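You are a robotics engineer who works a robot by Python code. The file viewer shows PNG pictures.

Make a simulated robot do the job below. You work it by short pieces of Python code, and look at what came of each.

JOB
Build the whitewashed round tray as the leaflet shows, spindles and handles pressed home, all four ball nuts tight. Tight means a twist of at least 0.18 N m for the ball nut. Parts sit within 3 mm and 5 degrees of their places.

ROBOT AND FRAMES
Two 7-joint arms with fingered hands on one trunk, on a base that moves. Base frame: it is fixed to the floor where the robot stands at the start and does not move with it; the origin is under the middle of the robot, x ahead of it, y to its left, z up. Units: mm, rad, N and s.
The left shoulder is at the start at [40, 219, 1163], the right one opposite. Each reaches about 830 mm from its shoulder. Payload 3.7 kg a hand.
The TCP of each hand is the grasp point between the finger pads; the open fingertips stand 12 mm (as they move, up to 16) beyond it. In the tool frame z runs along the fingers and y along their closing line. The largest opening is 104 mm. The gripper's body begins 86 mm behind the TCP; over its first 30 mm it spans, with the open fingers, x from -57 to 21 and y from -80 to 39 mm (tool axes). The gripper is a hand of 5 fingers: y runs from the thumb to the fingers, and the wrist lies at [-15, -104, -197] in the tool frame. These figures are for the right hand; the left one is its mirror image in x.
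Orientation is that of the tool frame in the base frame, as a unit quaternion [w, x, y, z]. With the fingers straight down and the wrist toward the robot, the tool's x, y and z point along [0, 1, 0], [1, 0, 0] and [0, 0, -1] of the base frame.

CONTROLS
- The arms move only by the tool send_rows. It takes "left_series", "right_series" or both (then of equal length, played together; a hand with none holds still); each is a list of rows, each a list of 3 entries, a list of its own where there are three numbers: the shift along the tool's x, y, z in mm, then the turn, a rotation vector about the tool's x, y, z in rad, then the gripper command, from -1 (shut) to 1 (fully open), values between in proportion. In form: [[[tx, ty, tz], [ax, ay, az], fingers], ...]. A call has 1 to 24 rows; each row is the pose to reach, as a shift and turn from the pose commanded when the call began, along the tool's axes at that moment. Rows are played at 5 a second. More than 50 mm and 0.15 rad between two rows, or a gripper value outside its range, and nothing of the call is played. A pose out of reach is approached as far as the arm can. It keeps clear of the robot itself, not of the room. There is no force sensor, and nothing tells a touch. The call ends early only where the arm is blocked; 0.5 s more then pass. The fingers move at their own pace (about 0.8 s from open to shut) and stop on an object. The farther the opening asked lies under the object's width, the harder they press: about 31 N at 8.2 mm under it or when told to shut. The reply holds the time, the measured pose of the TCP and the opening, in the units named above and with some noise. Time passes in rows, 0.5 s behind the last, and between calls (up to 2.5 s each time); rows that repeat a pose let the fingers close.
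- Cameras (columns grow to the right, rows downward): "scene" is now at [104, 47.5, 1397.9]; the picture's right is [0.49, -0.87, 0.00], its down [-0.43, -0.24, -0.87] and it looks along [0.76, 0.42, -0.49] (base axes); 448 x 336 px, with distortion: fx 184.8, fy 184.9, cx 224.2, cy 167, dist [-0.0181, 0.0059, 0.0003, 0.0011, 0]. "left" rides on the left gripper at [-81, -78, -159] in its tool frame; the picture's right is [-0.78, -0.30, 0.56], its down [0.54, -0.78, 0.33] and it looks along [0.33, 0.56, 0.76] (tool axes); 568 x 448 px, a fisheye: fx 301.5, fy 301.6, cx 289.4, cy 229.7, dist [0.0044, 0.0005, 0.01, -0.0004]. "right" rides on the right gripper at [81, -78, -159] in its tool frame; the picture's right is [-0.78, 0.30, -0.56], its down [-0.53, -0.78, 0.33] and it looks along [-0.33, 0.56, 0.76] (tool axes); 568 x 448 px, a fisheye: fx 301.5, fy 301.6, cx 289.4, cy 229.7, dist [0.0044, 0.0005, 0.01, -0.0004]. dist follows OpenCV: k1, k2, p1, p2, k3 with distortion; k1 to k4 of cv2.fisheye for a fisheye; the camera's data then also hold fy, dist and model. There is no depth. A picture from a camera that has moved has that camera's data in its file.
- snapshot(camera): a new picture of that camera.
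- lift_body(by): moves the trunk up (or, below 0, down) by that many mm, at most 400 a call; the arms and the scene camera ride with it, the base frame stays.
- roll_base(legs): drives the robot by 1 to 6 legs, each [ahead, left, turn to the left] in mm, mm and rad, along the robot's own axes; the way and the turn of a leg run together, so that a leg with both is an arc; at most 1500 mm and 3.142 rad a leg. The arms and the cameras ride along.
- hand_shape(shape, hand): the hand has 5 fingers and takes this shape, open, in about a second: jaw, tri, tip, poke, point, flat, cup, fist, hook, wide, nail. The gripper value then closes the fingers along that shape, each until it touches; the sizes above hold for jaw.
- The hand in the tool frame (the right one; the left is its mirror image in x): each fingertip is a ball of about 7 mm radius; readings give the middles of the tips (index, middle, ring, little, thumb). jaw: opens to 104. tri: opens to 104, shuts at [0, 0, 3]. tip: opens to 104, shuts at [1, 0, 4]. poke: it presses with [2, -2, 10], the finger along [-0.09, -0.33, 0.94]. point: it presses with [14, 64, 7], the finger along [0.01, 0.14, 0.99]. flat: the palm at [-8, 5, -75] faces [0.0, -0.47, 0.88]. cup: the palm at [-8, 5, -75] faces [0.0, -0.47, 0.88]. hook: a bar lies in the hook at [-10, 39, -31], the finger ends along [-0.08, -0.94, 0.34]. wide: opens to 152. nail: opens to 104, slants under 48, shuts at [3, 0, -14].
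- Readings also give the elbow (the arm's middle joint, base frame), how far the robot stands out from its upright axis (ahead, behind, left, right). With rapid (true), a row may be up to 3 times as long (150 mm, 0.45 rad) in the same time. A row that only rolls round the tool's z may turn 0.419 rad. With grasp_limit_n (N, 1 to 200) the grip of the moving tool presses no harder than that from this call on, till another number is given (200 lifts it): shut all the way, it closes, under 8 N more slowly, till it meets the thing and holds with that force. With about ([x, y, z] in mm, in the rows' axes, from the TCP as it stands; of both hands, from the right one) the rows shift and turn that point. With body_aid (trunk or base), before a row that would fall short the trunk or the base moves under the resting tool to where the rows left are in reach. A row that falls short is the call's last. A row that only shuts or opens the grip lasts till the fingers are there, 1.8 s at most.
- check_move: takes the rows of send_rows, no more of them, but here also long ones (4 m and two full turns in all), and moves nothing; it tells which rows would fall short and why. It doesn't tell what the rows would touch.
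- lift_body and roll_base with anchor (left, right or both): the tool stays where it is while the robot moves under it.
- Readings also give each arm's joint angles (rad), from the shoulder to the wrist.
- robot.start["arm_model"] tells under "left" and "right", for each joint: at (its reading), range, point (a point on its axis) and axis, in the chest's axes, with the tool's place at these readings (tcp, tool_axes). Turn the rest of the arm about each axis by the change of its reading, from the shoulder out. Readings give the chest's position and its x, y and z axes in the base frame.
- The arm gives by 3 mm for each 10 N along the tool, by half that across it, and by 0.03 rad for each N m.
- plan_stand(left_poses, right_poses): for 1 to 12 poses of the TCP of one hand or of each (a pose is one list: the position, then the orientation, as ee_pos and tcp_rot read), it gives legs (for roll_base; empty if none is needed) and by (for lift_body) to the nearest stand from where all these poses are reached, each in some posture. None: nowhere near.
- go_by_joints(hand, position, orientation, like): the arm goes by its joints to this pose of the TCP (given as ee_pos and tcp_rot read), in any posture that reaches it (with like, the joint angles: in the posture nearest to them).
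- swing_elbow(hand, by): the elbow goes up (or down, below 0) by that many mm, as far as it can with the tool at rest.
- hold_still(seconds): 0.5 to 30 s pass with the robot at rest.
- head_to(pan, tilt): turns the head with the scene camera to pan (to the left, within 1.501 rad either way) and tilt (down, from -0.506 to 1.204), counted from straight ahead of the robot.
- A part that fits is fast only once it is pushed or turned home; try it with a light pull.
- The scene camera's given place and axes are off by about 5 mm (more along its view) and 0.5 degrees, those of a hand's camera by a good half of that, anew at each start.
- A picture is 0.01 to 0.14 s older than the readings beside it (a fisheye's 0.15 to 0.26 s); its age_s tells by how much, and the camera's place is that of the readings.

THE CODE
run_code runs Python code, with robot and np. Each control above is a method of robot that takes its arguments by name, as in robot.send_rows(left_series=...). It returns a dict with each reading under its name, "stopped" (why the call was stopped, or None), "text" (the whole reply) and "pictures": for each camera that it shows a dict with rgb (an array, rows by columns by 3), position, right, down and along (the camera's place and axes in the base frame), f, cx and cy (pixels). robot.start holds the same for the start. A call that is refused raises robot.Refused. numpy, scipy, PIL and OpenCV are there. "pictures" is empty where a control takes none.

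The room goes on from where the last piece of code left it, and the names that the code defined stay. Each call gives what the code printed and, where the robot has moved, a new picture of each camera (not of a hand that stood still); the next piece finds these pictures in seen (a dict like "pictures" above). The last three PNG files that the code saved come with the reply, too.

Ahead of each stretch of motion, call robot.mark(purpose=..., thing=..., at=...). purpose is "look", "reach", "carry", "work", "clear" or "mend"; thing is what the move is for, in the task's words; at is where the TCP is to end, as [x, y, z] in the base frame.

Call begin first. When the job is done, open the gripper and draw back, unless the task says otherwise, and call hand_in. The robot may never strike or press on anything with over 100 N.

Request:
begin()

```text
The code runs in /workdir/runs/start0.
clock: 0.0
left_ee_pos: [410.1, 314.3, 1133.9]
left_tcp_rot: [0.0, 0.707, 0.707, 0.0]
left_opening: 103.6
left_shape: jaw
left_fingertips: [[-6.8, 58.6, 3.0], [10.9, 59.3, 3.5], [28.1, 59.8, -0.2], [42.8, 57.7, -19.5], [0.7, -58.4, 1.8]]
left_joint angles: [-0.169, 1.951, 0.592, 2.128, 1.662, -1.218, 0.791]
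left_elbow: [80.1, 509.4, 1287.3]
right_ee_pos: [425.9, -20.2, 1169.8]
right_tcp_rot: [-0.001, 0.707, 0.707, -0.001]
right_opening: 103.6
right_shape: jaw
right_fingertips: [[5.8, 58.0, 2.7], [-9.9, 59.5, 4.3], [-27.2, 58.9, -0.4], [-42.7, 57.1, -19.0], [-0.1, -59.2, 2.3]]
right_joint angles: [1.937, 0.368, -1.265, 1.881, -1.765, 1.836, -1.695]
right_elbow: [320.4, -316.6, 1280.1]
trunk travel left (down, up): [-400.0, 71.0]
robot x, y, heading: [-2.6, -1.9, 0.005]
stands out: [502.0, 344.0, 588.0, 379.0]
chest position: [2.8, 2.4, 1162.8]
chest axes: [[1.0, 0.0, -0.0015], [0.0, 1.0, -0.0014], [0.0015, 0.0014, 1.0]]
head pan, tilt: [0.508, 0.517]
at 0 s; pictures: scene, right, left
```

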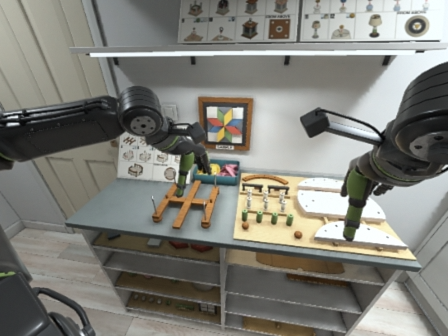

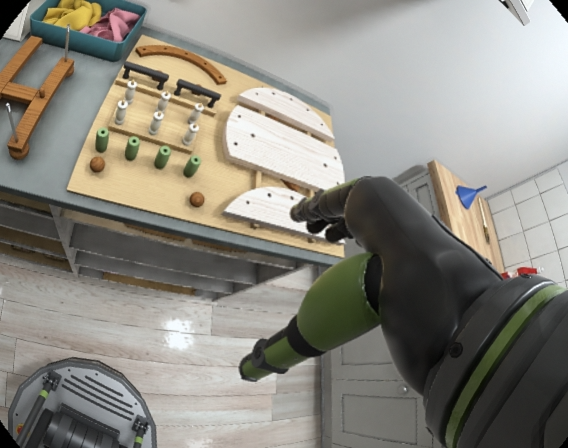

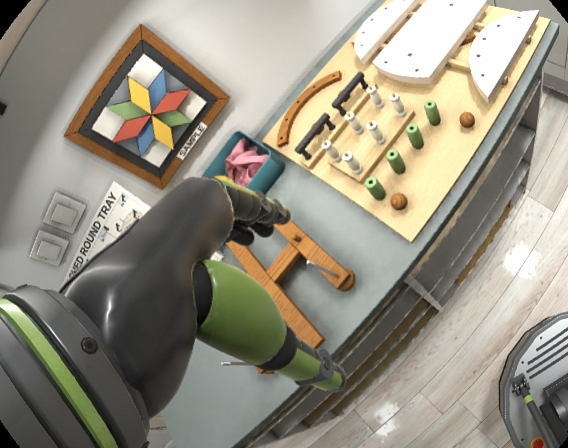

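```python
import numpy as np, cv2
from PIL import Image
print(robot.start.keys())
for k,v in robot.start.items():
    if k not in ('pictures','text'): print(k, v)
for k,p in robot.start['pictures'].items():
    print(k,{a:b for a,b in p.items() if a!='rgb'})
    im=Image.fromarray(p['rgb']); im.resize((im.width*3,im.height*3),Image.LANCZOS).save(f's0_{k}.png')
```

```text
dict_keys(['stopped', 'text', 'clock', 'left_ee_pos', 'left_tcp_rot', 'left_opening', 'left_shape', 'left_fingertips', 'left_joint angles', 'left_elbow', 'right_ee_pos', 'right_tcp_rot', 'right_opening', 'right_shape', 'right_fingertips', 'right_joint angles', 'right_elbow', 'trunk travel left (down, up)', 'robot x, y, heading', 'stands out', 'chest position', 'chest axes', 'head pan, tilt', 'pictures', 'arm_model'])
stopped None
clock 0.0
left_ee_pos [410.1, 314.3, 1133.9]
left_tcp_rot [0.0, 0.707, 0.707, 0.0]
left_opening 103.6
left_shape jaw
left_fingertips [[-6.8, 58.6, 3.0], [10.9, 59.3, 3.5], [28.1, 59.8, -0.2], [42.8, 57.7, -19.5], [0.7, -58.4, 1.8]]
left_joint angles [-0.169, 1.951, 0.592, 2.128, 1.662, -1.218, 0.791]
left_elbow [80.1, 509.4, 1287.3]
right_ee_pos [425.9, -20.2, 1169.8]
right_tcp_rot [-0.001, 0.707, 0.707, -0.001]
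right_opening 103.6
right_shape jaw
right_fingertips [[5.8, 58.0, 2.7], [-9.9, 59.5, 4.3], [-27.2, 58.9, -0.4], [-42.7, 57.1, -19.0], [-0.1, -59.2, 2.3]]
right_joint angles [1.937, 0.368, -1.265, 1.881, -1.765, 1.836, -1.695]
right_elbow [320.4, -316.6, 1280.1]
trunk travel left (down, up) [-400.0, 71.0]
robot x, y, heading [-2.6, -1.9, 0.005]
stands out [502.0, 344.0, 588.0, 379.0]
chest position [2.8, 2.4, 1162.8]
chest axes [[1.0, 0.0, -0.0015], [0.0, 1.0, -0.0014], [0.0015, 0.0014, 1.0]]
head pan, tilt [0.508, 0.517]
arm_model {'left': {'at': [-0.16912, 1.9518, 0.59236, 2.12686, 1.66103, -1.21841, 0.79063], 'range': [[-1.15192, 2.96706], [-0.40143, 2.56563], [-2.56563, 2.56563], [0.03491, 2.51327], [-2.86234, 2.86234], [-2.00713, 2.00713], [-3.00197, 3.00197]], 'point': [[38.3, 149.0, 0.9], [38.3, 217.5, 1.0], [44.2, 305.8, 36.0], [76.1, 507.6, 125.1], [155.6, 458.7, 146.7], [302.0, 326.0, 171.0], [335.2, 326.1, 127.2]], 'axis': [[0.0, -1.0, -0.0014], [0.986, 0.0002, -0.1668], [-0.062, -0.9278, -0.3679], [0.4221, 0.3097, -0.852], [-0.7355, 0.6665, -0.1221], [-0.5659, -0.7033, -0.4302], [-0.6035, -0.0021, 0.7973]], 'slides': [False, False, False, False, False, False, False], 'tcp': [406.9, 311.5, -26.0], 'tool_axes': [[-0.0012, 1.0, 0.0017], [1.0, 0.0012, 0.0022], [0.0022, 0.0017, -1.0]]}, 'right': {'at': [1.93784, 0.36914, -1.26589, 1.88181, -1.764, 1.83678, -1.69419], 'range': [[-1.15192, 2.96706], [-0.40143, 2.56563], [-2.56563, 2.56563], [0.03491, 2.51327], [-2.86234, 2.86234], [-2.00713, 2.00713], [-3.00197, 3.00197]], 'point': [[38.3, -152.3, 0.4], [38.3, -220.8, 0.3], [121.1, -255.2, 32.2], [318.5, -317.6, 114.8], [330.4, -229.4, 150.2], [317.8, -38.9, 206.6], [351.0, -38.8, 162.8]], 'axis': [[0.0, -1.0, -0.0014], [0.3602, 0.0013, -0.9329], [0.87, -0.3613, 0.3354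], [-0.4447, -0.2813, 0.8504], [-0.0636, 0.9569, 0.2832], [-0.7914, 0.1245, -0.5985], [0.6033, 0.0015, -0.7975]], 'slides': [False, False, False, False, False, False, False], 'tcp': [422.6, -23.5, 9.6], 'tool_axes': [[0.0002, 1.0, 0.0021], [1.0, -0.0002, 0.0019], [0.0019, 0.0021, -1.0]]}}
scene {'position': array([ 104. ,   47.5, 1397.9]), 'right': array([ 4.863e-01, -8.738e-01,  5.000e-04]), 'down': array([-0.4322, -0.2411, -0.8689]), 'along': array([ 0.7594,  0.4223, -0.4949]), 'f': 184.8, 'cx': 224.2, 'cy': 167.0, 'fy': 184.9, 'dist': array([-0.0181,  0.0059,  0.0003,  0.0011,  0.    ]), 'model': 'radial', 'age_s': 0.041}
right {'position': array([ 348.9,   61.2, 1329.2]), 'right': array([ 0.2974, -0.775 ,  0.5576]), 'down': array([-0.7771, -0.5357, -0.3303]), 'along': array([ 0.5547, -0.335 , -0.7616]), 'f': 301.5, 'cx': 289.4, 'cy': 229.7, 'fy': 301.6, 'dist': array([ 0.0044,  0.0005,  0.01  , -0.0004]), 'model': 'fisheye', 'age_s': 0.226}
left {'position': array([ 332.4,  233.8, 1293.4]), 'right': array([-0.2949, -0.7771, -0.5559]), 'down': array([-0.7779,  0.5332, -0.3325]), 'along': array([ 0.5548,  0.3344, -0.7619]), 'f': 301.5, 'cx': 289.4, 'cy': 229.7, 'fy': 301.6, 'dist': array([ 0.0044,  0.0005,  0.01  , -0.0004]), 'model': 'fisheye', 'age_s': 0.244}
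at 0 s; pictures: s0_scene.png, s0_right.png, s0_left.png
```

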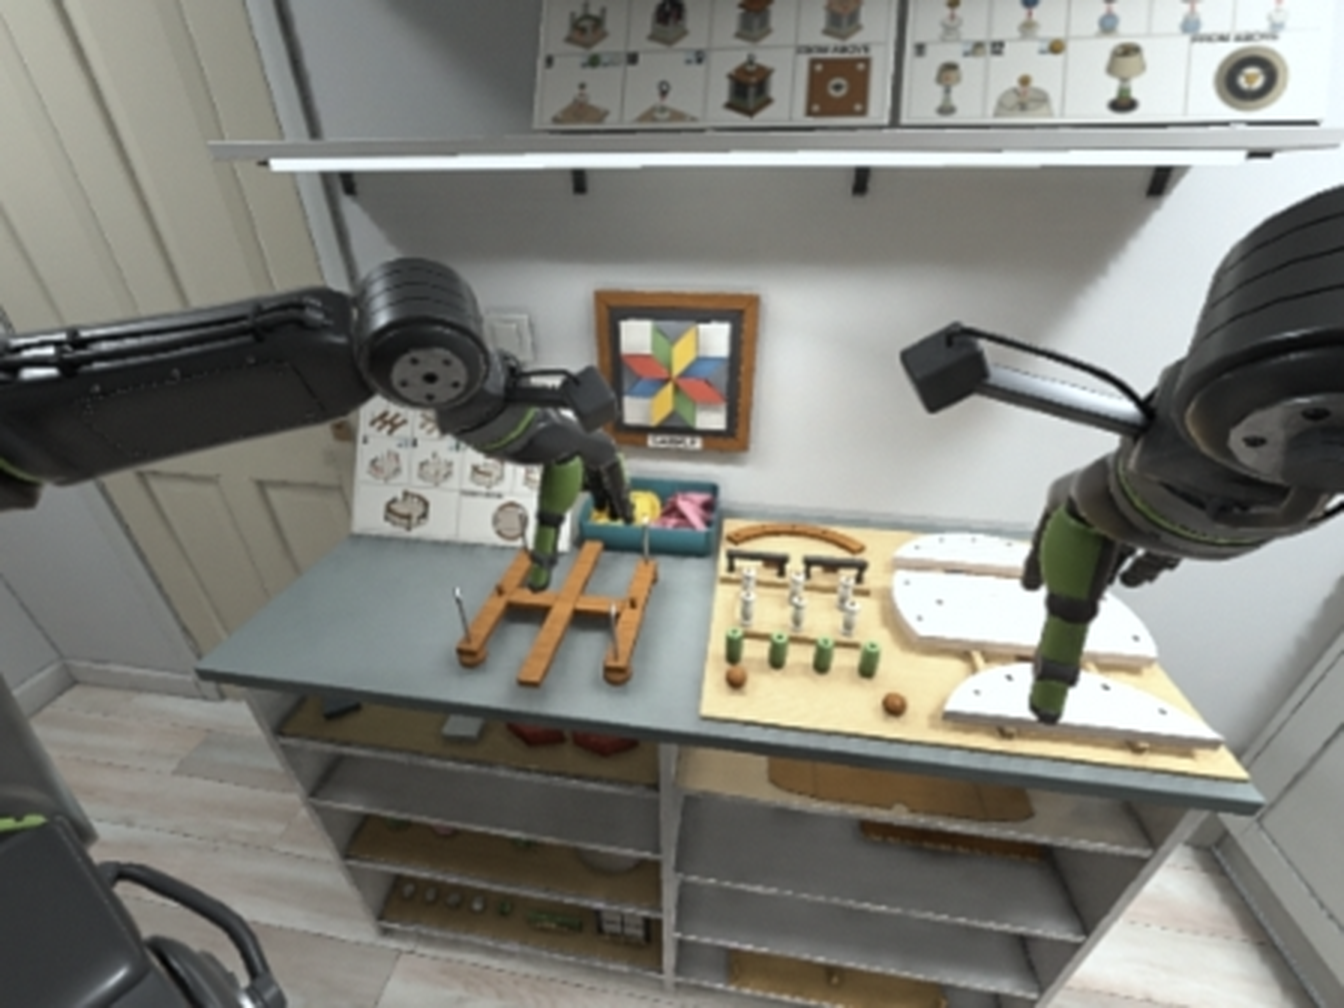

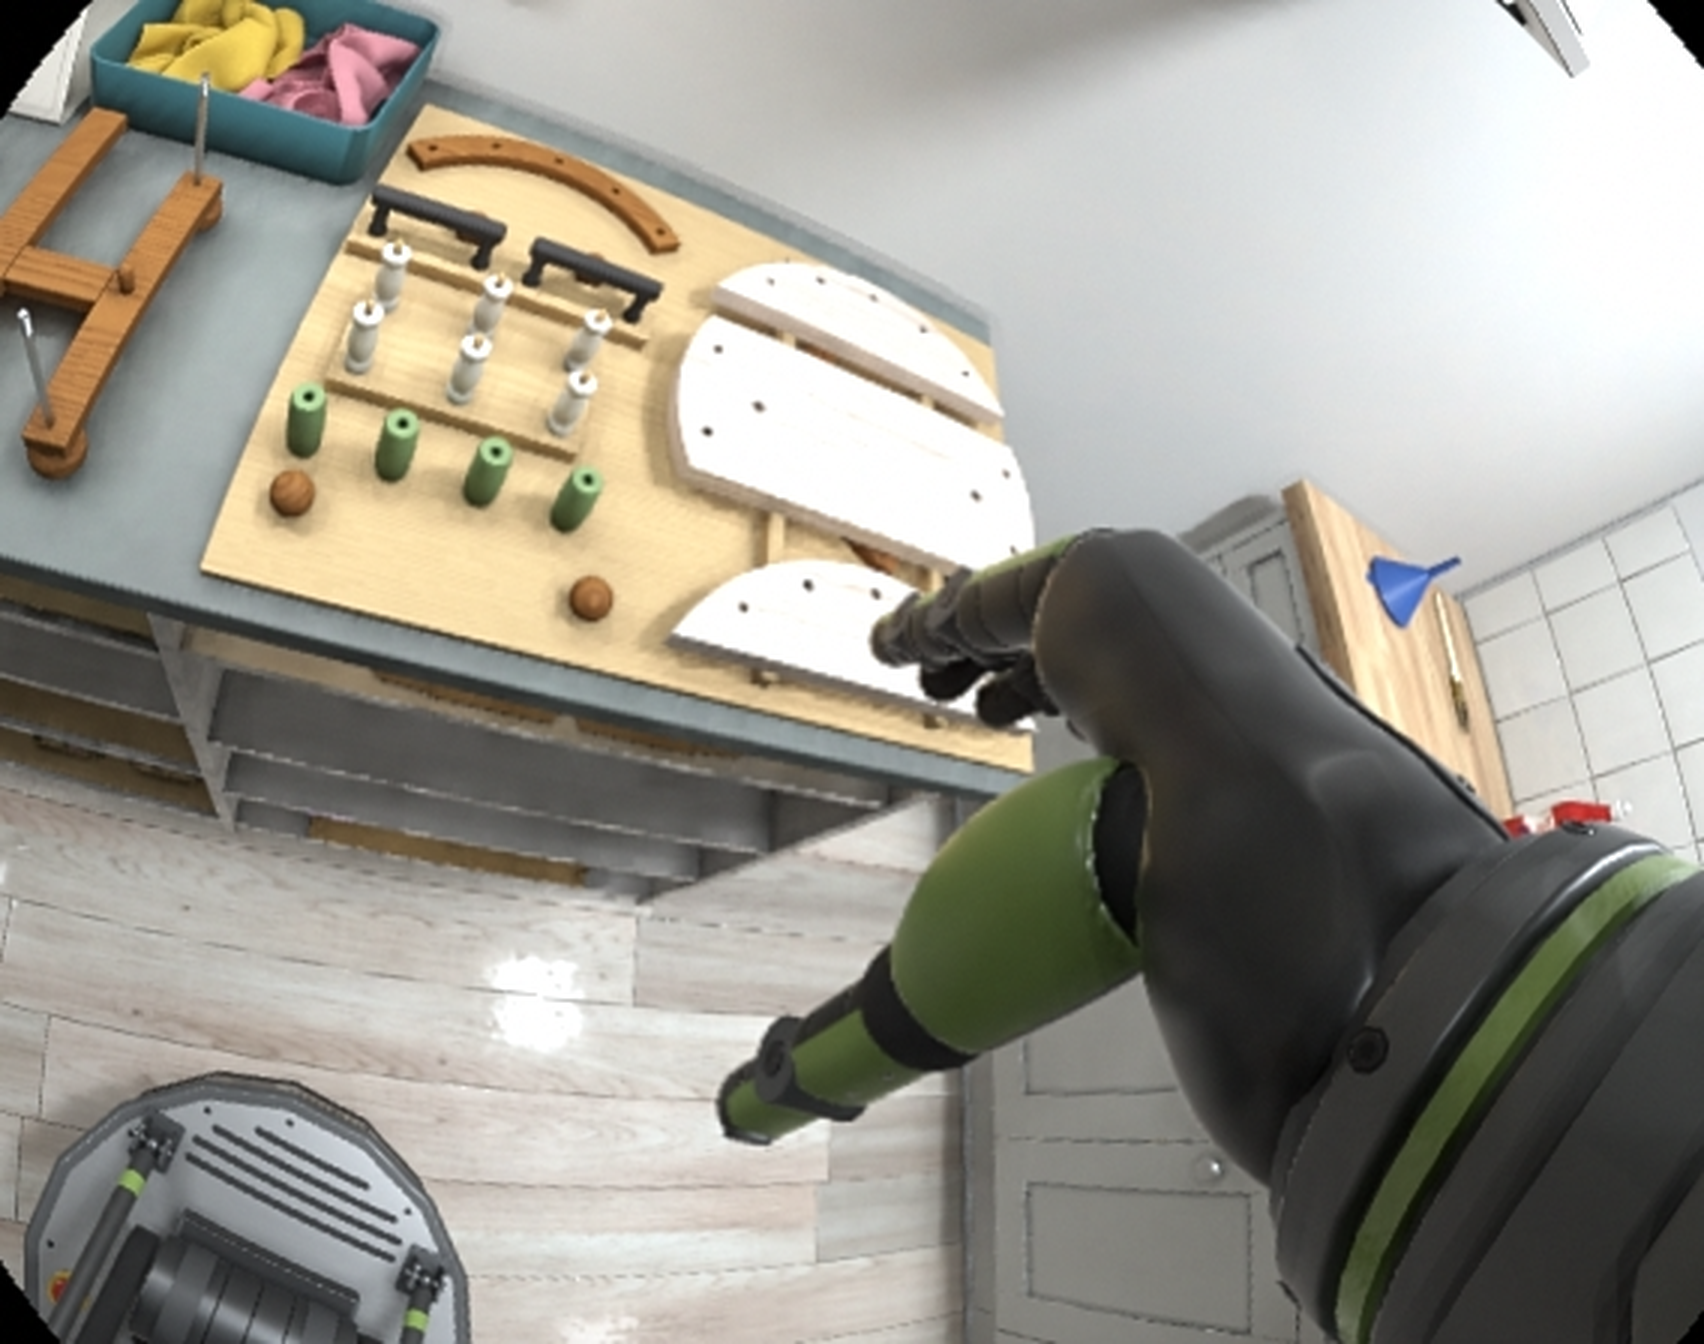

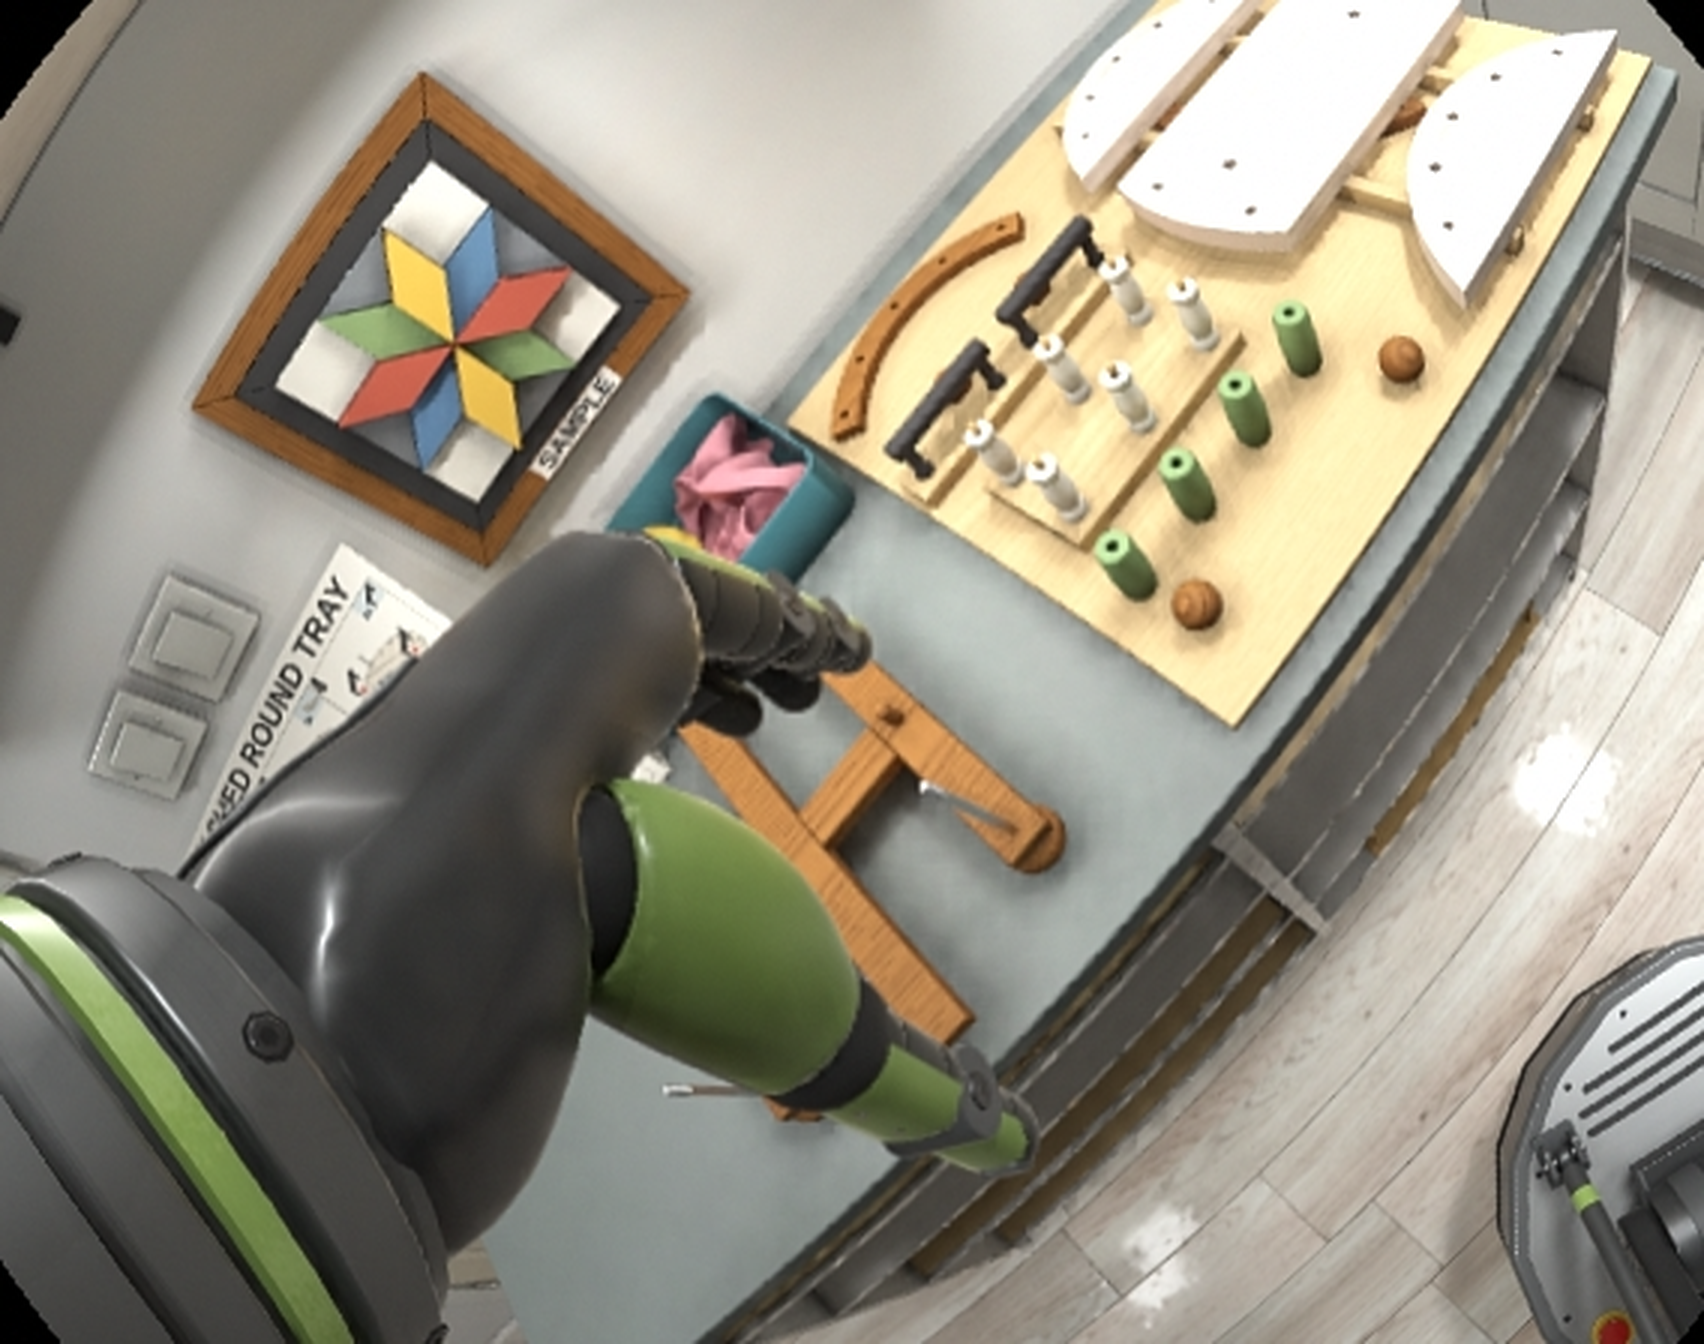

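```python
lib = r'''
import numpy as np, cv2, pickle, os
from PIL import Image, ImageDraw
from scipy.spatial.transform import Rotation as Rot, Slerp
from scipy.optimize import least_squares
np.set_printoptions(precision=2, suppress=True, linewidth=160)
A=lambda *a: np.array(a[0] if len(a)==1 else a,float)
def camR(p):
    R=np.stack([p['right'],p['down'],p['along']],1).astype(float)
    u,s,vt=np.linalg.svd(R); return u@vt
def proj(p,X):
    X=np.asarray(X,float); one=X.ndim==1; X=np.atleast_2d(X)
    c=(X-p['position'])@camR(p); d=p['dist']
    if p['model']=='fisheye':
        r=np.hypot(c[:,0],c[:,1])+1e-12; th=np.arctan2(r,c[:,2]); t2=th*th
        td=th*(1+d[0]*t2+d[1]*t2**2+d[2]*t2**3+d[3]*t2**4)
        x=td*c[:,0]/r; y=td*c[:,1]/r
    else:
        a=c[:,0]/c[:,2]; b=c[:,1]/c[:,2]; r2=a*a+b*b
        k=1+d[0]*r2+d[1]*r2**2+d[4]*r2**3
        x=a*k+2*d[2]*a*b+d[3]*(r2+2*a*a); y=b*k+d[2]*(r2+2*b*b)+2*d[3]*a*b
    o=np.stack([p['f']*x+p['cx'],p['fy']*y+p['cy']],1)
    return o[0] if one else o
def ray(p,uv):
    uv=np.asarray(uv,float); one=uv.ndim==1; uv=np.atleast_2d(uv)
    x=(uv[:,0]-p['cx'])/p['f']; y=(uv[:,1]-p['cy'])/p['fy']; d=p['dist']
    if p['model']=='fisheye':
        td=np.hypot(x,y)+1e-12; th=td.copy()
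        for i in range(20):
            t2=th*th; th=td/(1+d[0]*t2+d[1]*t2**2+d[2]*t2**3+d[3]*t2**4)
        c=np.stack([np.sin(th)*x/td,np.sin(th)*y/td,np.cos(th)],1)
    else:
        a=x.copy(); b=y.copy()
        for i in range(20):
            r2=a*a+b*b; k=1+d[0]*r2+d[1]*r2**2+d[4]*r2**3
            a,b=(x-2*d[2]*a*b-d[3]*(r2+2*a*a))/k,(y-d[2]*(r2+2*b*b)-2*d[3]*a*b)/k
        c=np.stack([a,b,np.ones_like(a)],1); c/=np.linalg.norm(c,axis=1)[:,None]
    o=c@camR(p).T
    return o[0] if one else o
def onz(p,uv,z):
    r=ray(p,uv); t=(z-p['position'][2])/r[...,2]
    return p['position']+r*np.asarray(t)[...,None]
def tri(obs):
    M=np.zeros((3,3)); b=np.zeros(3)
    for p,uv in obs:
        r=ray(p,uv); Q=np.eye(3)-np.outer(r,r); M+=Q; b+=Q@p['position']
    X=np.linalg.solve(M,b)
    return X,np.array([np.linalg.norm(proj(p,X)-uv) for p,uv in obs])
def crop(p,box,s,name,pts=None,grid=10,gam=1.0):
    x0,y0,x1,y1=[int(v) for v in box]
    rgb=p['rgb'] if isinstance(p,dict) else p
    if gam!=1.0: rgb=(255*(rgb/255.)**gam).astype(np.uint8)
    im=Image.fromarray(rgb).crop((x0,y0,x1,y1)).resize(((x1-x0)*s,(y1-y0)*s),Image.BICUBIC)
    d=ImageDraw.Draw(im)
    if grid:
        for x in range((x0//grid+1)*grid,x1,grid):
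            u=(x-x0+.5)*s; d.line([u,0,u,7],fill=(255,0,0)); d.text((u-8,8),str(x),fill=(255,0,0))
        for y in range((y0//grid+1)*grid,y1,grid):
            v=(y-y0+.5)*s; d.line([0,v,7,v],fill=(255,0,0)); d.text((9,v-5),str(y),fill=(255,0,0))
    if pts is not None:
        for q in np.atleast_2d(pts):
            u=(q[0]-x0+.5)*s; v=(q[1]-y0+.5)*s; d.ellipse([u-1.5,v-1.5,u+1.5,v+1.5],fill=(255,0,255))
    if name: im.save(name)
    return im
def virt(p,target,fov,size,name=None,up=(0,0,1)):
    z=A(target)-p['position']; z/=np.linalg.norm(z); x=np.cross(z,up); x/=np.linalg.norm(x); y=np.cross(z,x)
    W,H=size; f=W/2/np.tan(np.radians(fov/2))
    u,v=np.meshgrid(np.arange(W),np.arange(H)); 
    D=((u-W/2)/f)[...,None]*x+((v-H/2)/f)[...,None]*y+z
    m=proj(p,p['position']+100*D.reshape(-1,3)).reshape(H,W,2).astype(np.float32)
    im=cv2.remap(p['rgb'],m[...,0],m[...,1],cv2.INTER_CUBIC)
    if name: Image.fromarray(im).save(name)
    return dict(rgb=im,position=p['position'],right=x,down=y,along=z,f=f,fy=f,cx=W/2,cy=H/2,dist=np.zeros(5),model='radial')
def ortho(p,z,xr,yr,s,name=None,grid=20,pts=None,gam=1.0):
    H=int((xr[1]-xr[0])*s); W=int((yr[1]-yr[0])*s)
    u,v=np.meshgrid(np.arange(W),np.arange(H))
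    X=np.stack([xr[1]-v/s,yr[1]-u/s,np.full(u.shape,z,float)],-1)
    m=proj(p,X.reshape(-1,3)).reshape(H,W,2).astype(np.float32)
    a=cv2.remap(p['rgb'],m[...,0],m[...,1],cv2.INTER_CUBIC)
    if gam!=1.0: a=(255*(a/255.)**gam).astype(np.uint8)
    im=Image.fromarray(a); d=ImageDraw.Draw(im)
    if grid:
        for x in range(int(xr[0]//grid+1)*grid,int(xr[1]),grid):
            v=(xr[1]-x)*s; d.line([0,v,7,v],fill=(255,0,0)); d.text((9,v-5),str(x),fill=(255,0,0))
        for y in range(int(yr[0]//grid+1)*grid,int(yr[1]),grid):
            u=(yr[1]-y)*s; d.line([u,0,u,7],fill=(255,0,0)); d.text((u-8,8),str(y),fill=(255,0,0))
    if pts is not None:
        for q in np.atleast_2d(pts):
            u=(yr[1]-q[1])*s; v=(xr[1]-q[0])*s; d.ellipse([u-1.5,v-1.5,u+1.5,v+1.5],fill=(255,0,255))
    if name: im.save(name)
    return im
def q2R(q): return Rot.from_quat([q[1],q[2],q[3],q[0]]).as_matrix()
def R2q(R): q=Rot.from_matrix(R).as_quat(); return [q[3],q[0],q[1],q[2]]
def rv(v): return Rot.from_rotvec(v).as_matrix()
Rz=lambda d: rv([0,0,np.radians(d)])
Rx=lambda d: rv([np.radians(d),0,0])
Ry=lambda d: rv([0,np.radians(d),0])
R0=np.array([[0,1,0],[1,0,0],[0,0,-1.]])
'''
open('lib.py','w').write(lib); exec(lib)
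S0=robot.start['pictures']
f3=lambda u,v:((u+.5)/3-.5,(v+.5)/3-.5)
L,Rr,Sc=S0['left'],S0['right'],S0['scene']
pts={'ballA':[(1197,605),(292,493),(736,677)],'ballB':[(1401,359),(591,598),(894,704)],
'g1':[(1113,546),(308,396),(734,633)],'g2':[(1177,463),(402,422),(779,637)],'g3':[(1237,384),(495,451),(823,642)],'g4':[(1290,313),(588,479),(870,647)],
'matcorner':[(1235,725),(203,570),(701,715)],'peg':[(885,712),(126,272),None],'rodFR':[(922,787),(24,312),(613,604)],
'midholeL':[(1229,163),(759,406),(939,602)],'midh1':[(1158,186),(718,349),(920,588)],'midh2':[(1250,210),(707,431),(921,617)],
'arc1':[(845,415),(432,149),None],'arc4':[(1000,227),(659,232),None],'sideA':[(1433,227),(743,607),(977,692)],'sideB':[(1435,167),(808,584),(1005,678)],'sideC':[(1453,116),(875,593),None],
'sp1':[(1045,460),(368,306),None],'sp6':[(1113,260),(601,315),None]}
for k,v in pts.items():
    o=[(c,f3(*u)) for c,u in zip((L,Rr,Sc),v) if u]
    print(k,*tri(o[:2]),'|',*tri(o))
ortho(Rr,860,(380,880),(-420,520),1.8,'o_r.png',grid=50)
ortho(Sc,860,(300,950),(-420,1000),1.2,'o_s.png',grid=50)
crop(Sc,(110,125,200,190),12,'leaf0.png')
```

```text
ballA [576.37 227.74 855.16] [1.03 1.  ] | [575.99 225.09 858.57] [2.37 1.08 1.28]
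ballB [626.53  44.83 864.23] [0.5  0.48] | [630.91  41.6  858.32] [0.68 1.74 1.09]
g1 [612.74 248.02 892.91] [0.65 0.63] | [613.29 245.85 893.66] [1.71 1.2  1.13]
g2 [631.91 193.47 896.01] [0.74 0.72] | [633.77 191.7  894.69] [1.42 1.42 1.07]
g3 [649.31 139.34 900.11] [0.44 0.43] | [652.33 138.06 896.3 ] [0.43 1.23 0.64]
g4 [670.85  86.03 899.16] [0.53 0.51] | [674.97  84.07 894.08] [0.42 1.39 0.67]
matcorner [512.65 244.73 839.44] [1.45 1.4 ] | [511.56 241.55 846.19] [2.97 0.96 1.26]
peg [621.08 414.79 872.26] [0.91 0.9 ] | [621.08 414.79 872.26] [0.91 0.9 ]
rodFR [522.63 378.01 949.36] [1.4  1.36] | [517.79 367.62 962.14] [4.57 0.73 1.64]
midholeL [822.96  23.29 885.07] [0.56 0.54] | [832.7   18.93 877.23] [0.51 1.83 1.02]
midh1 [847.36  71.42 883.54] [0.44 0.42] | [879.37  59.01 857.98] [1.16 5.7  3.61]
midh2 [772.98  43.25 884.6 ] [0.28 0.27] | [781.38  38.68 878.43] [0.72 2.33 1.6 ]
arc1 [893.   364.7  845.89] [0.47 0.47] | [893.   364.7  845.89] [0.47 0.47]
arc4 [956.6  173.23 854.51] [0.8  0.77] | [956.6  173.23 854.51] [0.8  0.77]
sideA [684.04 -38.42 870.21] [1.61 1.54] | [689.38 -42.86 865.3 ] [1.3  2.57 1.36]
sideB [709.62 -65.09 890.77] [0.09 0.08] | [717.54 -70.83 880.95] [0.62 1.48 0.72]
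sideC [ 736.   -109.35  892.81] [0.12 0.11] | [ 736.   -109.35  892.81] [0.12 0.11]
sp1 [666.79 252.   919.94] [0.81 0.78] | [666.79 252.   919.94] [0.81 0.78]
sp6 [769.69 144.11 918.03] [0.07 0.07] | [769.69 144.11 918.03] [0.07 0.07]
at 0 s; pictures: o_r.png, o_s.png, leaf0.png
```

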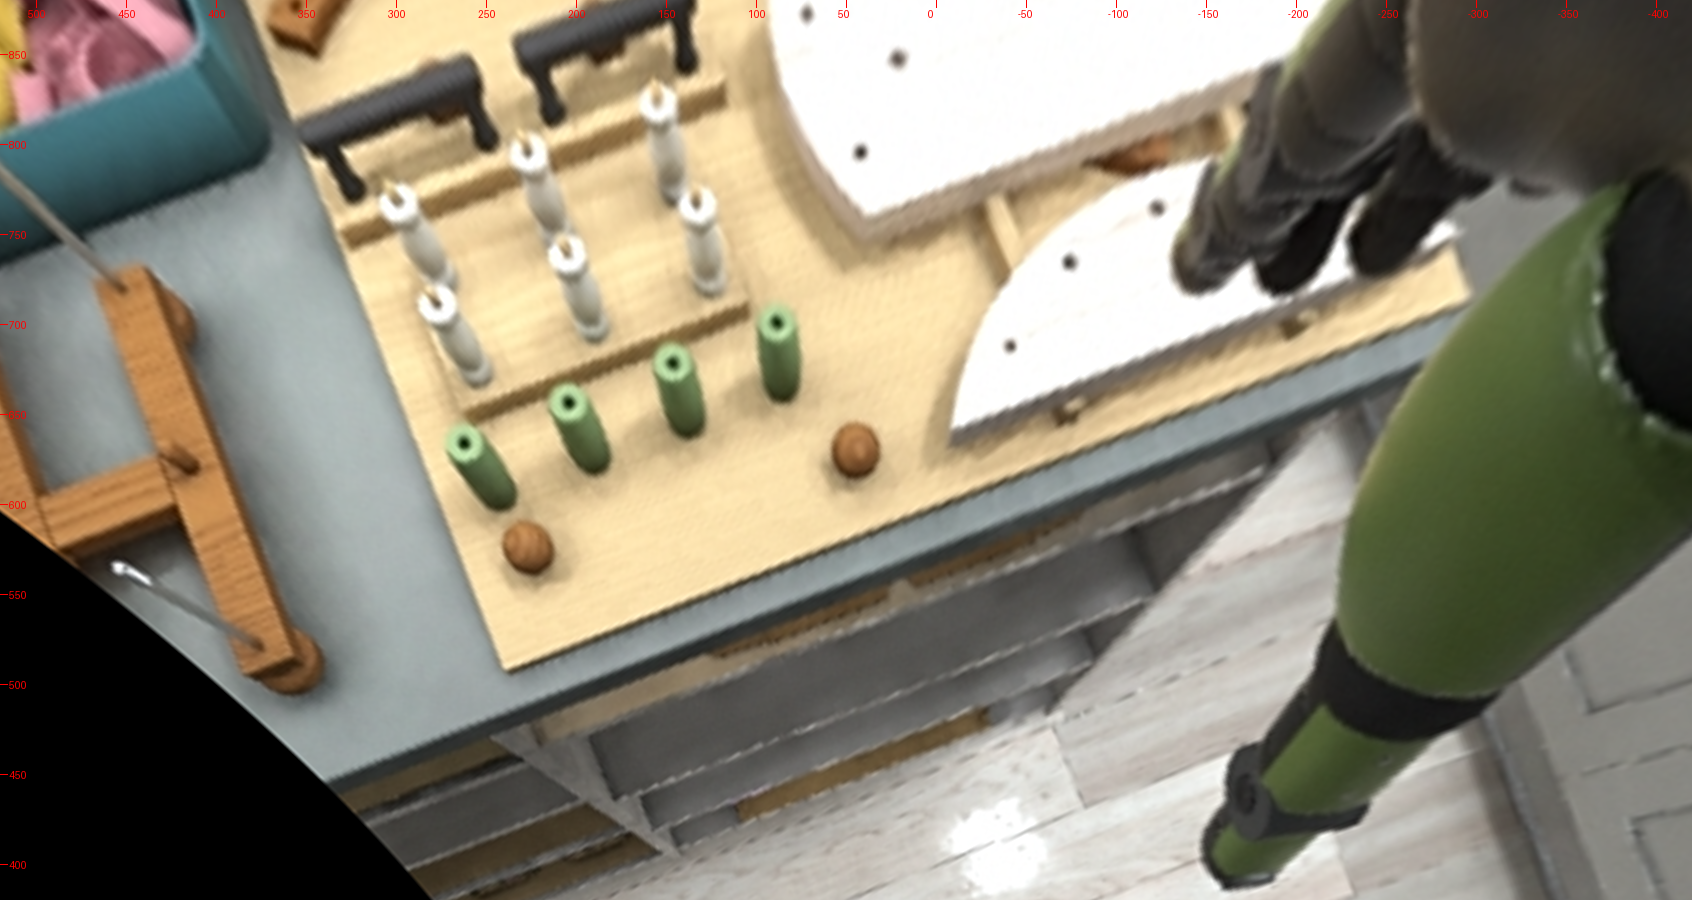

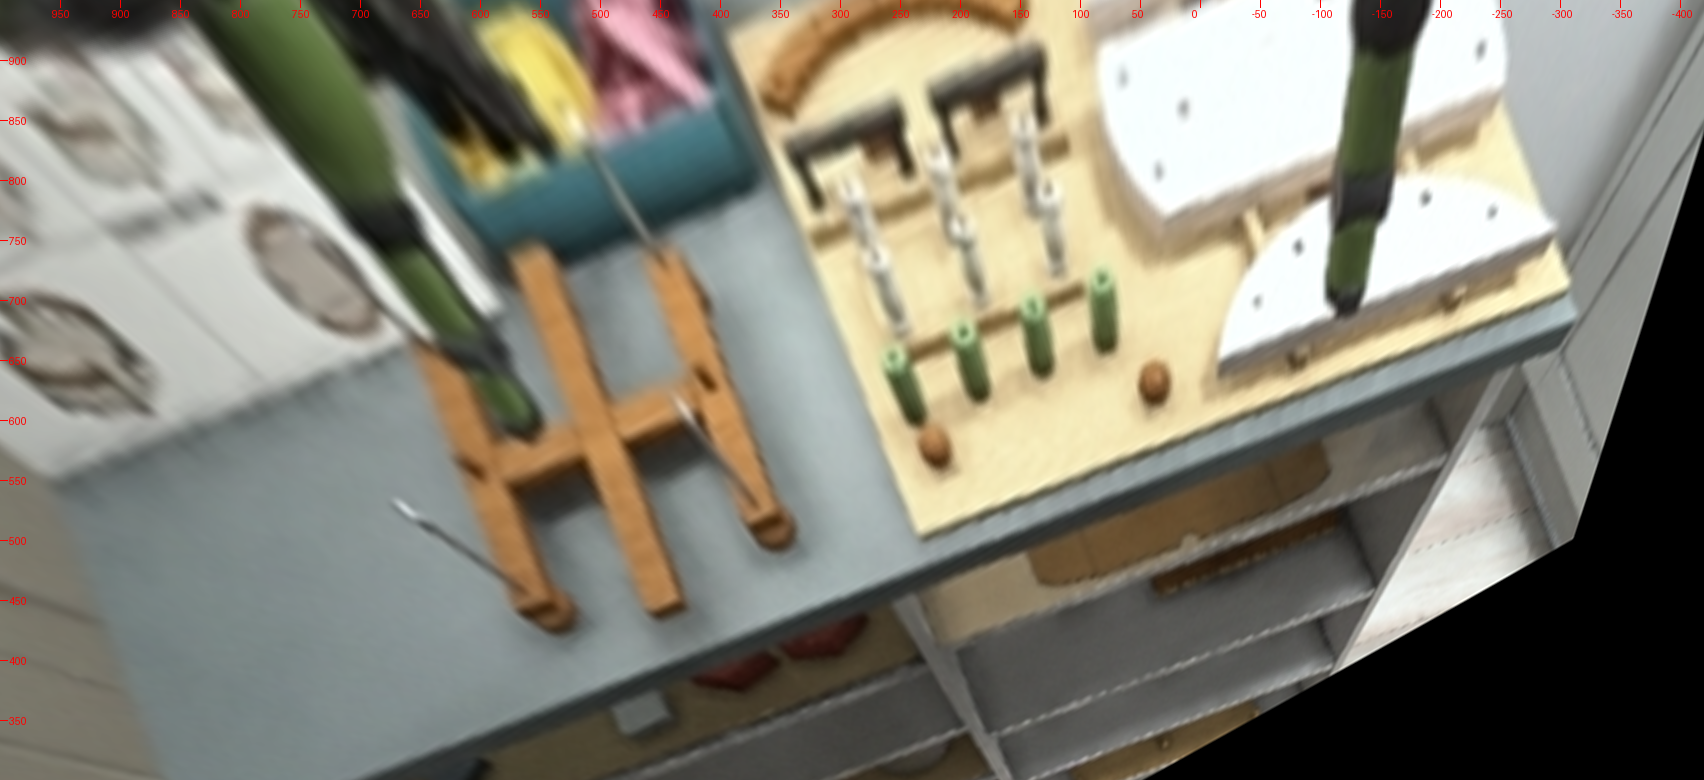

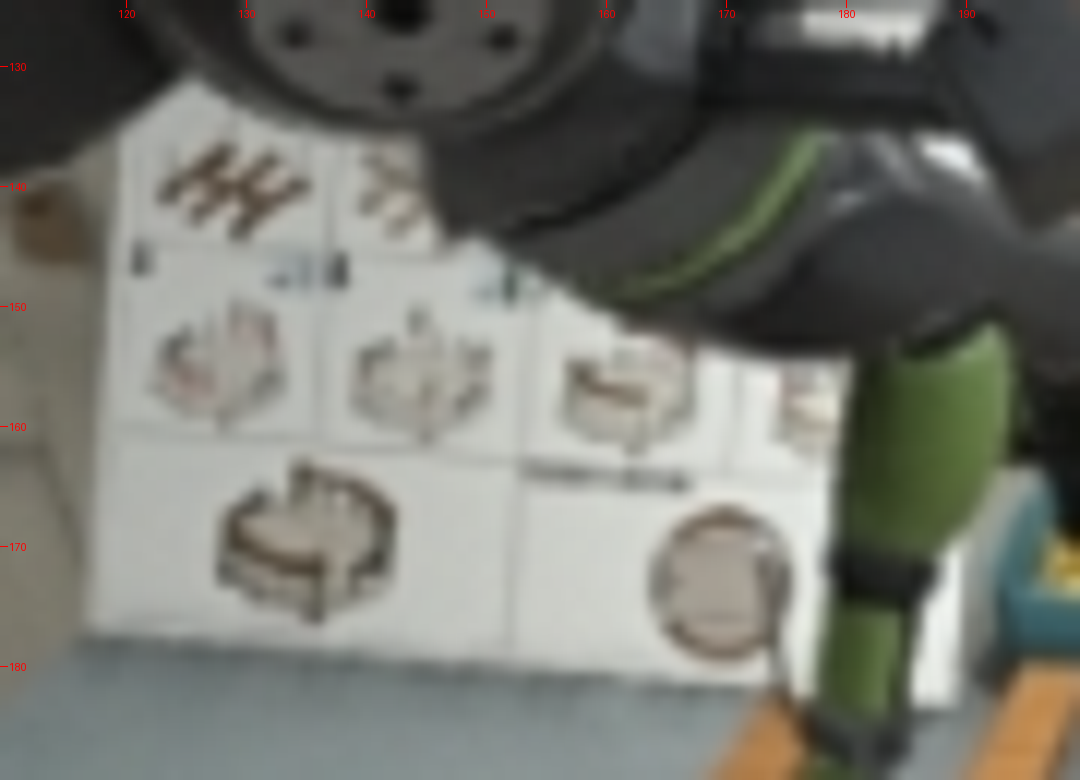

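```python
T=lambda *v: tri([(c,f3(*u)) for c,u in zip((L,Rr,Sc),v) if u])
print('benchcornerR',T((1677,72),None,(1263,800)))
print('matcornerR',T((1651,58),(1032,770),(1246,779)))
print('divider foot',T((1322,925),(228,826),(668,990)))
print('base screw',T((1623,1014),(290,1122),None), T((1568,1087),(208,1110),None))
print('estop',T((1615,1335),(60,1290),None))
for u in [(230,1075),(330,1095),(420,1170),(465,1280),(100,1130),(30,1240)]: print(onz(Rr,f3(*u),330),onz(Rr,f3(*u),200))
a=onz(Sc,f3(197,668),838); b=onz(Sc,f3(1263,800),838); print(a,b,np.degrees(np.arctan2(b[0]-a[0],a[1]-b[1])))
a=onz(Rr,f3(203,570),842); b=onz(Rr,f3(1032,770),842); print(a,b,np.degrees(np.arctan2(b[0]-a[0],a[1]-b[1])))
print('leaflet',onz(Sc,(116,177),838),onz(Sc,(189,183),838))
print('leaflet TL?',ray(Sc,(120,128)), 'TR', ray(L,f3(342,545)))
print('shelf',T(None,(1575,72),(1340,140)))
print('frame pic',T((422,72),None,(759,293)),T((193,405),None,(596,291)),T((688,290),None,(748,450)))
print(robot.plan_stand.__doc__)
import inspect
print([m for m in dir(robot) if not m.startswith('_')])
print(robot.start['text'])
```

```text
benchcornerR (array([ 712.92, -328.64,  835.48]), array([0.17, 0.12]))
matcornerR (array([ 727.14, -312.12,  845.12]), array([1.09, 1.93, 1.25]))
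divider foot (array([509.35, 292.46,  11.82]), array([0.53, 1.49, 1.21]))
base screw (array([224.97,  39.98, 274.83]), array([1.33, 1.26])) (array([190.86, 124.65, 274.02]), array([1.46, 1.4 ]))
estop (array([-46.59, 183.58, 342.79]), array([1.72, 1.66]))
[247.6  116.32 330.  ] [234.43 123.5  200.  ]
[281.4   15.75 330.  ] [272.61   9.83 200.  ]
[ 252.68 -100.7   330.  ] [ 240.16 -121.76  200.  ]
[ 159.56 -189.49  330.  ] [ 134.93 -222.1   200.  ]
[125.92 211.26 330.  ] [ 96.91 230.79 200.  ]
[-15.29 230.98 330.  ] [-62.68 253.07 200.  ]
[254.95 867.58 838.  ] [ 710.71 -327.24  838.  ] 20.87928283243736
[514.2 244.4 842. ] [ 730.07 -309.34  842.  ] 21.297863359235173
leaflet [ 567.46 1001.95  838.  ] [721.75 605.27 838.  ]
leaflet TL? [ 0.49  0.83 -0.27] TR [ 0.74  0.62 -0.27]
shelf (array([1096.54, -242.29, 1446.81]), array([0.39, 0.28]))
frame pic (array([1067.35,  415.09, 1239.66]), array([1.4 , 0.63])) (array([ 866.21,  624.58, 1251.28]), array([3.97, 1.61])) (array([1102.84,  425.89,  920.15]), array([0.17, 0.08]))
None
['Refused', 'start']
clock: 0.0
left_ee_pos: [410.1, 314.3, 1133.9]
left_tcp_rot: [0.0, 0.707, 0.707, 0.0]
left_opening: 103.6
left_shape: jaw
left_fingertips: [[-6.8, 58.6, 3.0], [10.9, 59.3, 3.5], [28.1, 59.8, -0.2], [42.8, 57.7, -19.5], [0.7, -58.4, 1.8]]
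left_joint angles: [-0.169, 1.951, 0.592, 2.128, 1.662, -1.218, 0.791]
left_elbow: [80.1, 509.4, 1287.3]
right_ee_pos: [425.9, -20.2, 1169.8]
right_tcp_rot: [-0.001, 0.707, 0.707, -0.001]
right_opening: 103.6
right_shape: jaw
right_fingertips: [[5.8, 58.0, 2.7], [-9.9, 59.5, 4.3], [-27.2, 58.9, -0.4], [-42.7, 57.1, -19.0], [-0.1, -59.2, 2.3]]
right_joint angles: [1.937, 0.368, -1.265, 1.881, -1.765, 1.836, -1.695]
right_elbow: [320.4, -316.6, 1280.1]
trunk travel left (down, up): [-400.0, 71.0]
robot x, y, heading: [-2.6, -1.9, 0.005]
stands out: [502.0, 344.0, 588.0, 379.0]
chest position: [2.8, 2.4, 1162.8]
chest axes: [[1.0, 0.0, -0.0015], [0.0, 1.0, -0.0014], [0.0015, 0.0014, 1.0]]
head pan, tilt: [0.508, 0.517]
at 0 s; pictures: none, as the robot has not moved
```

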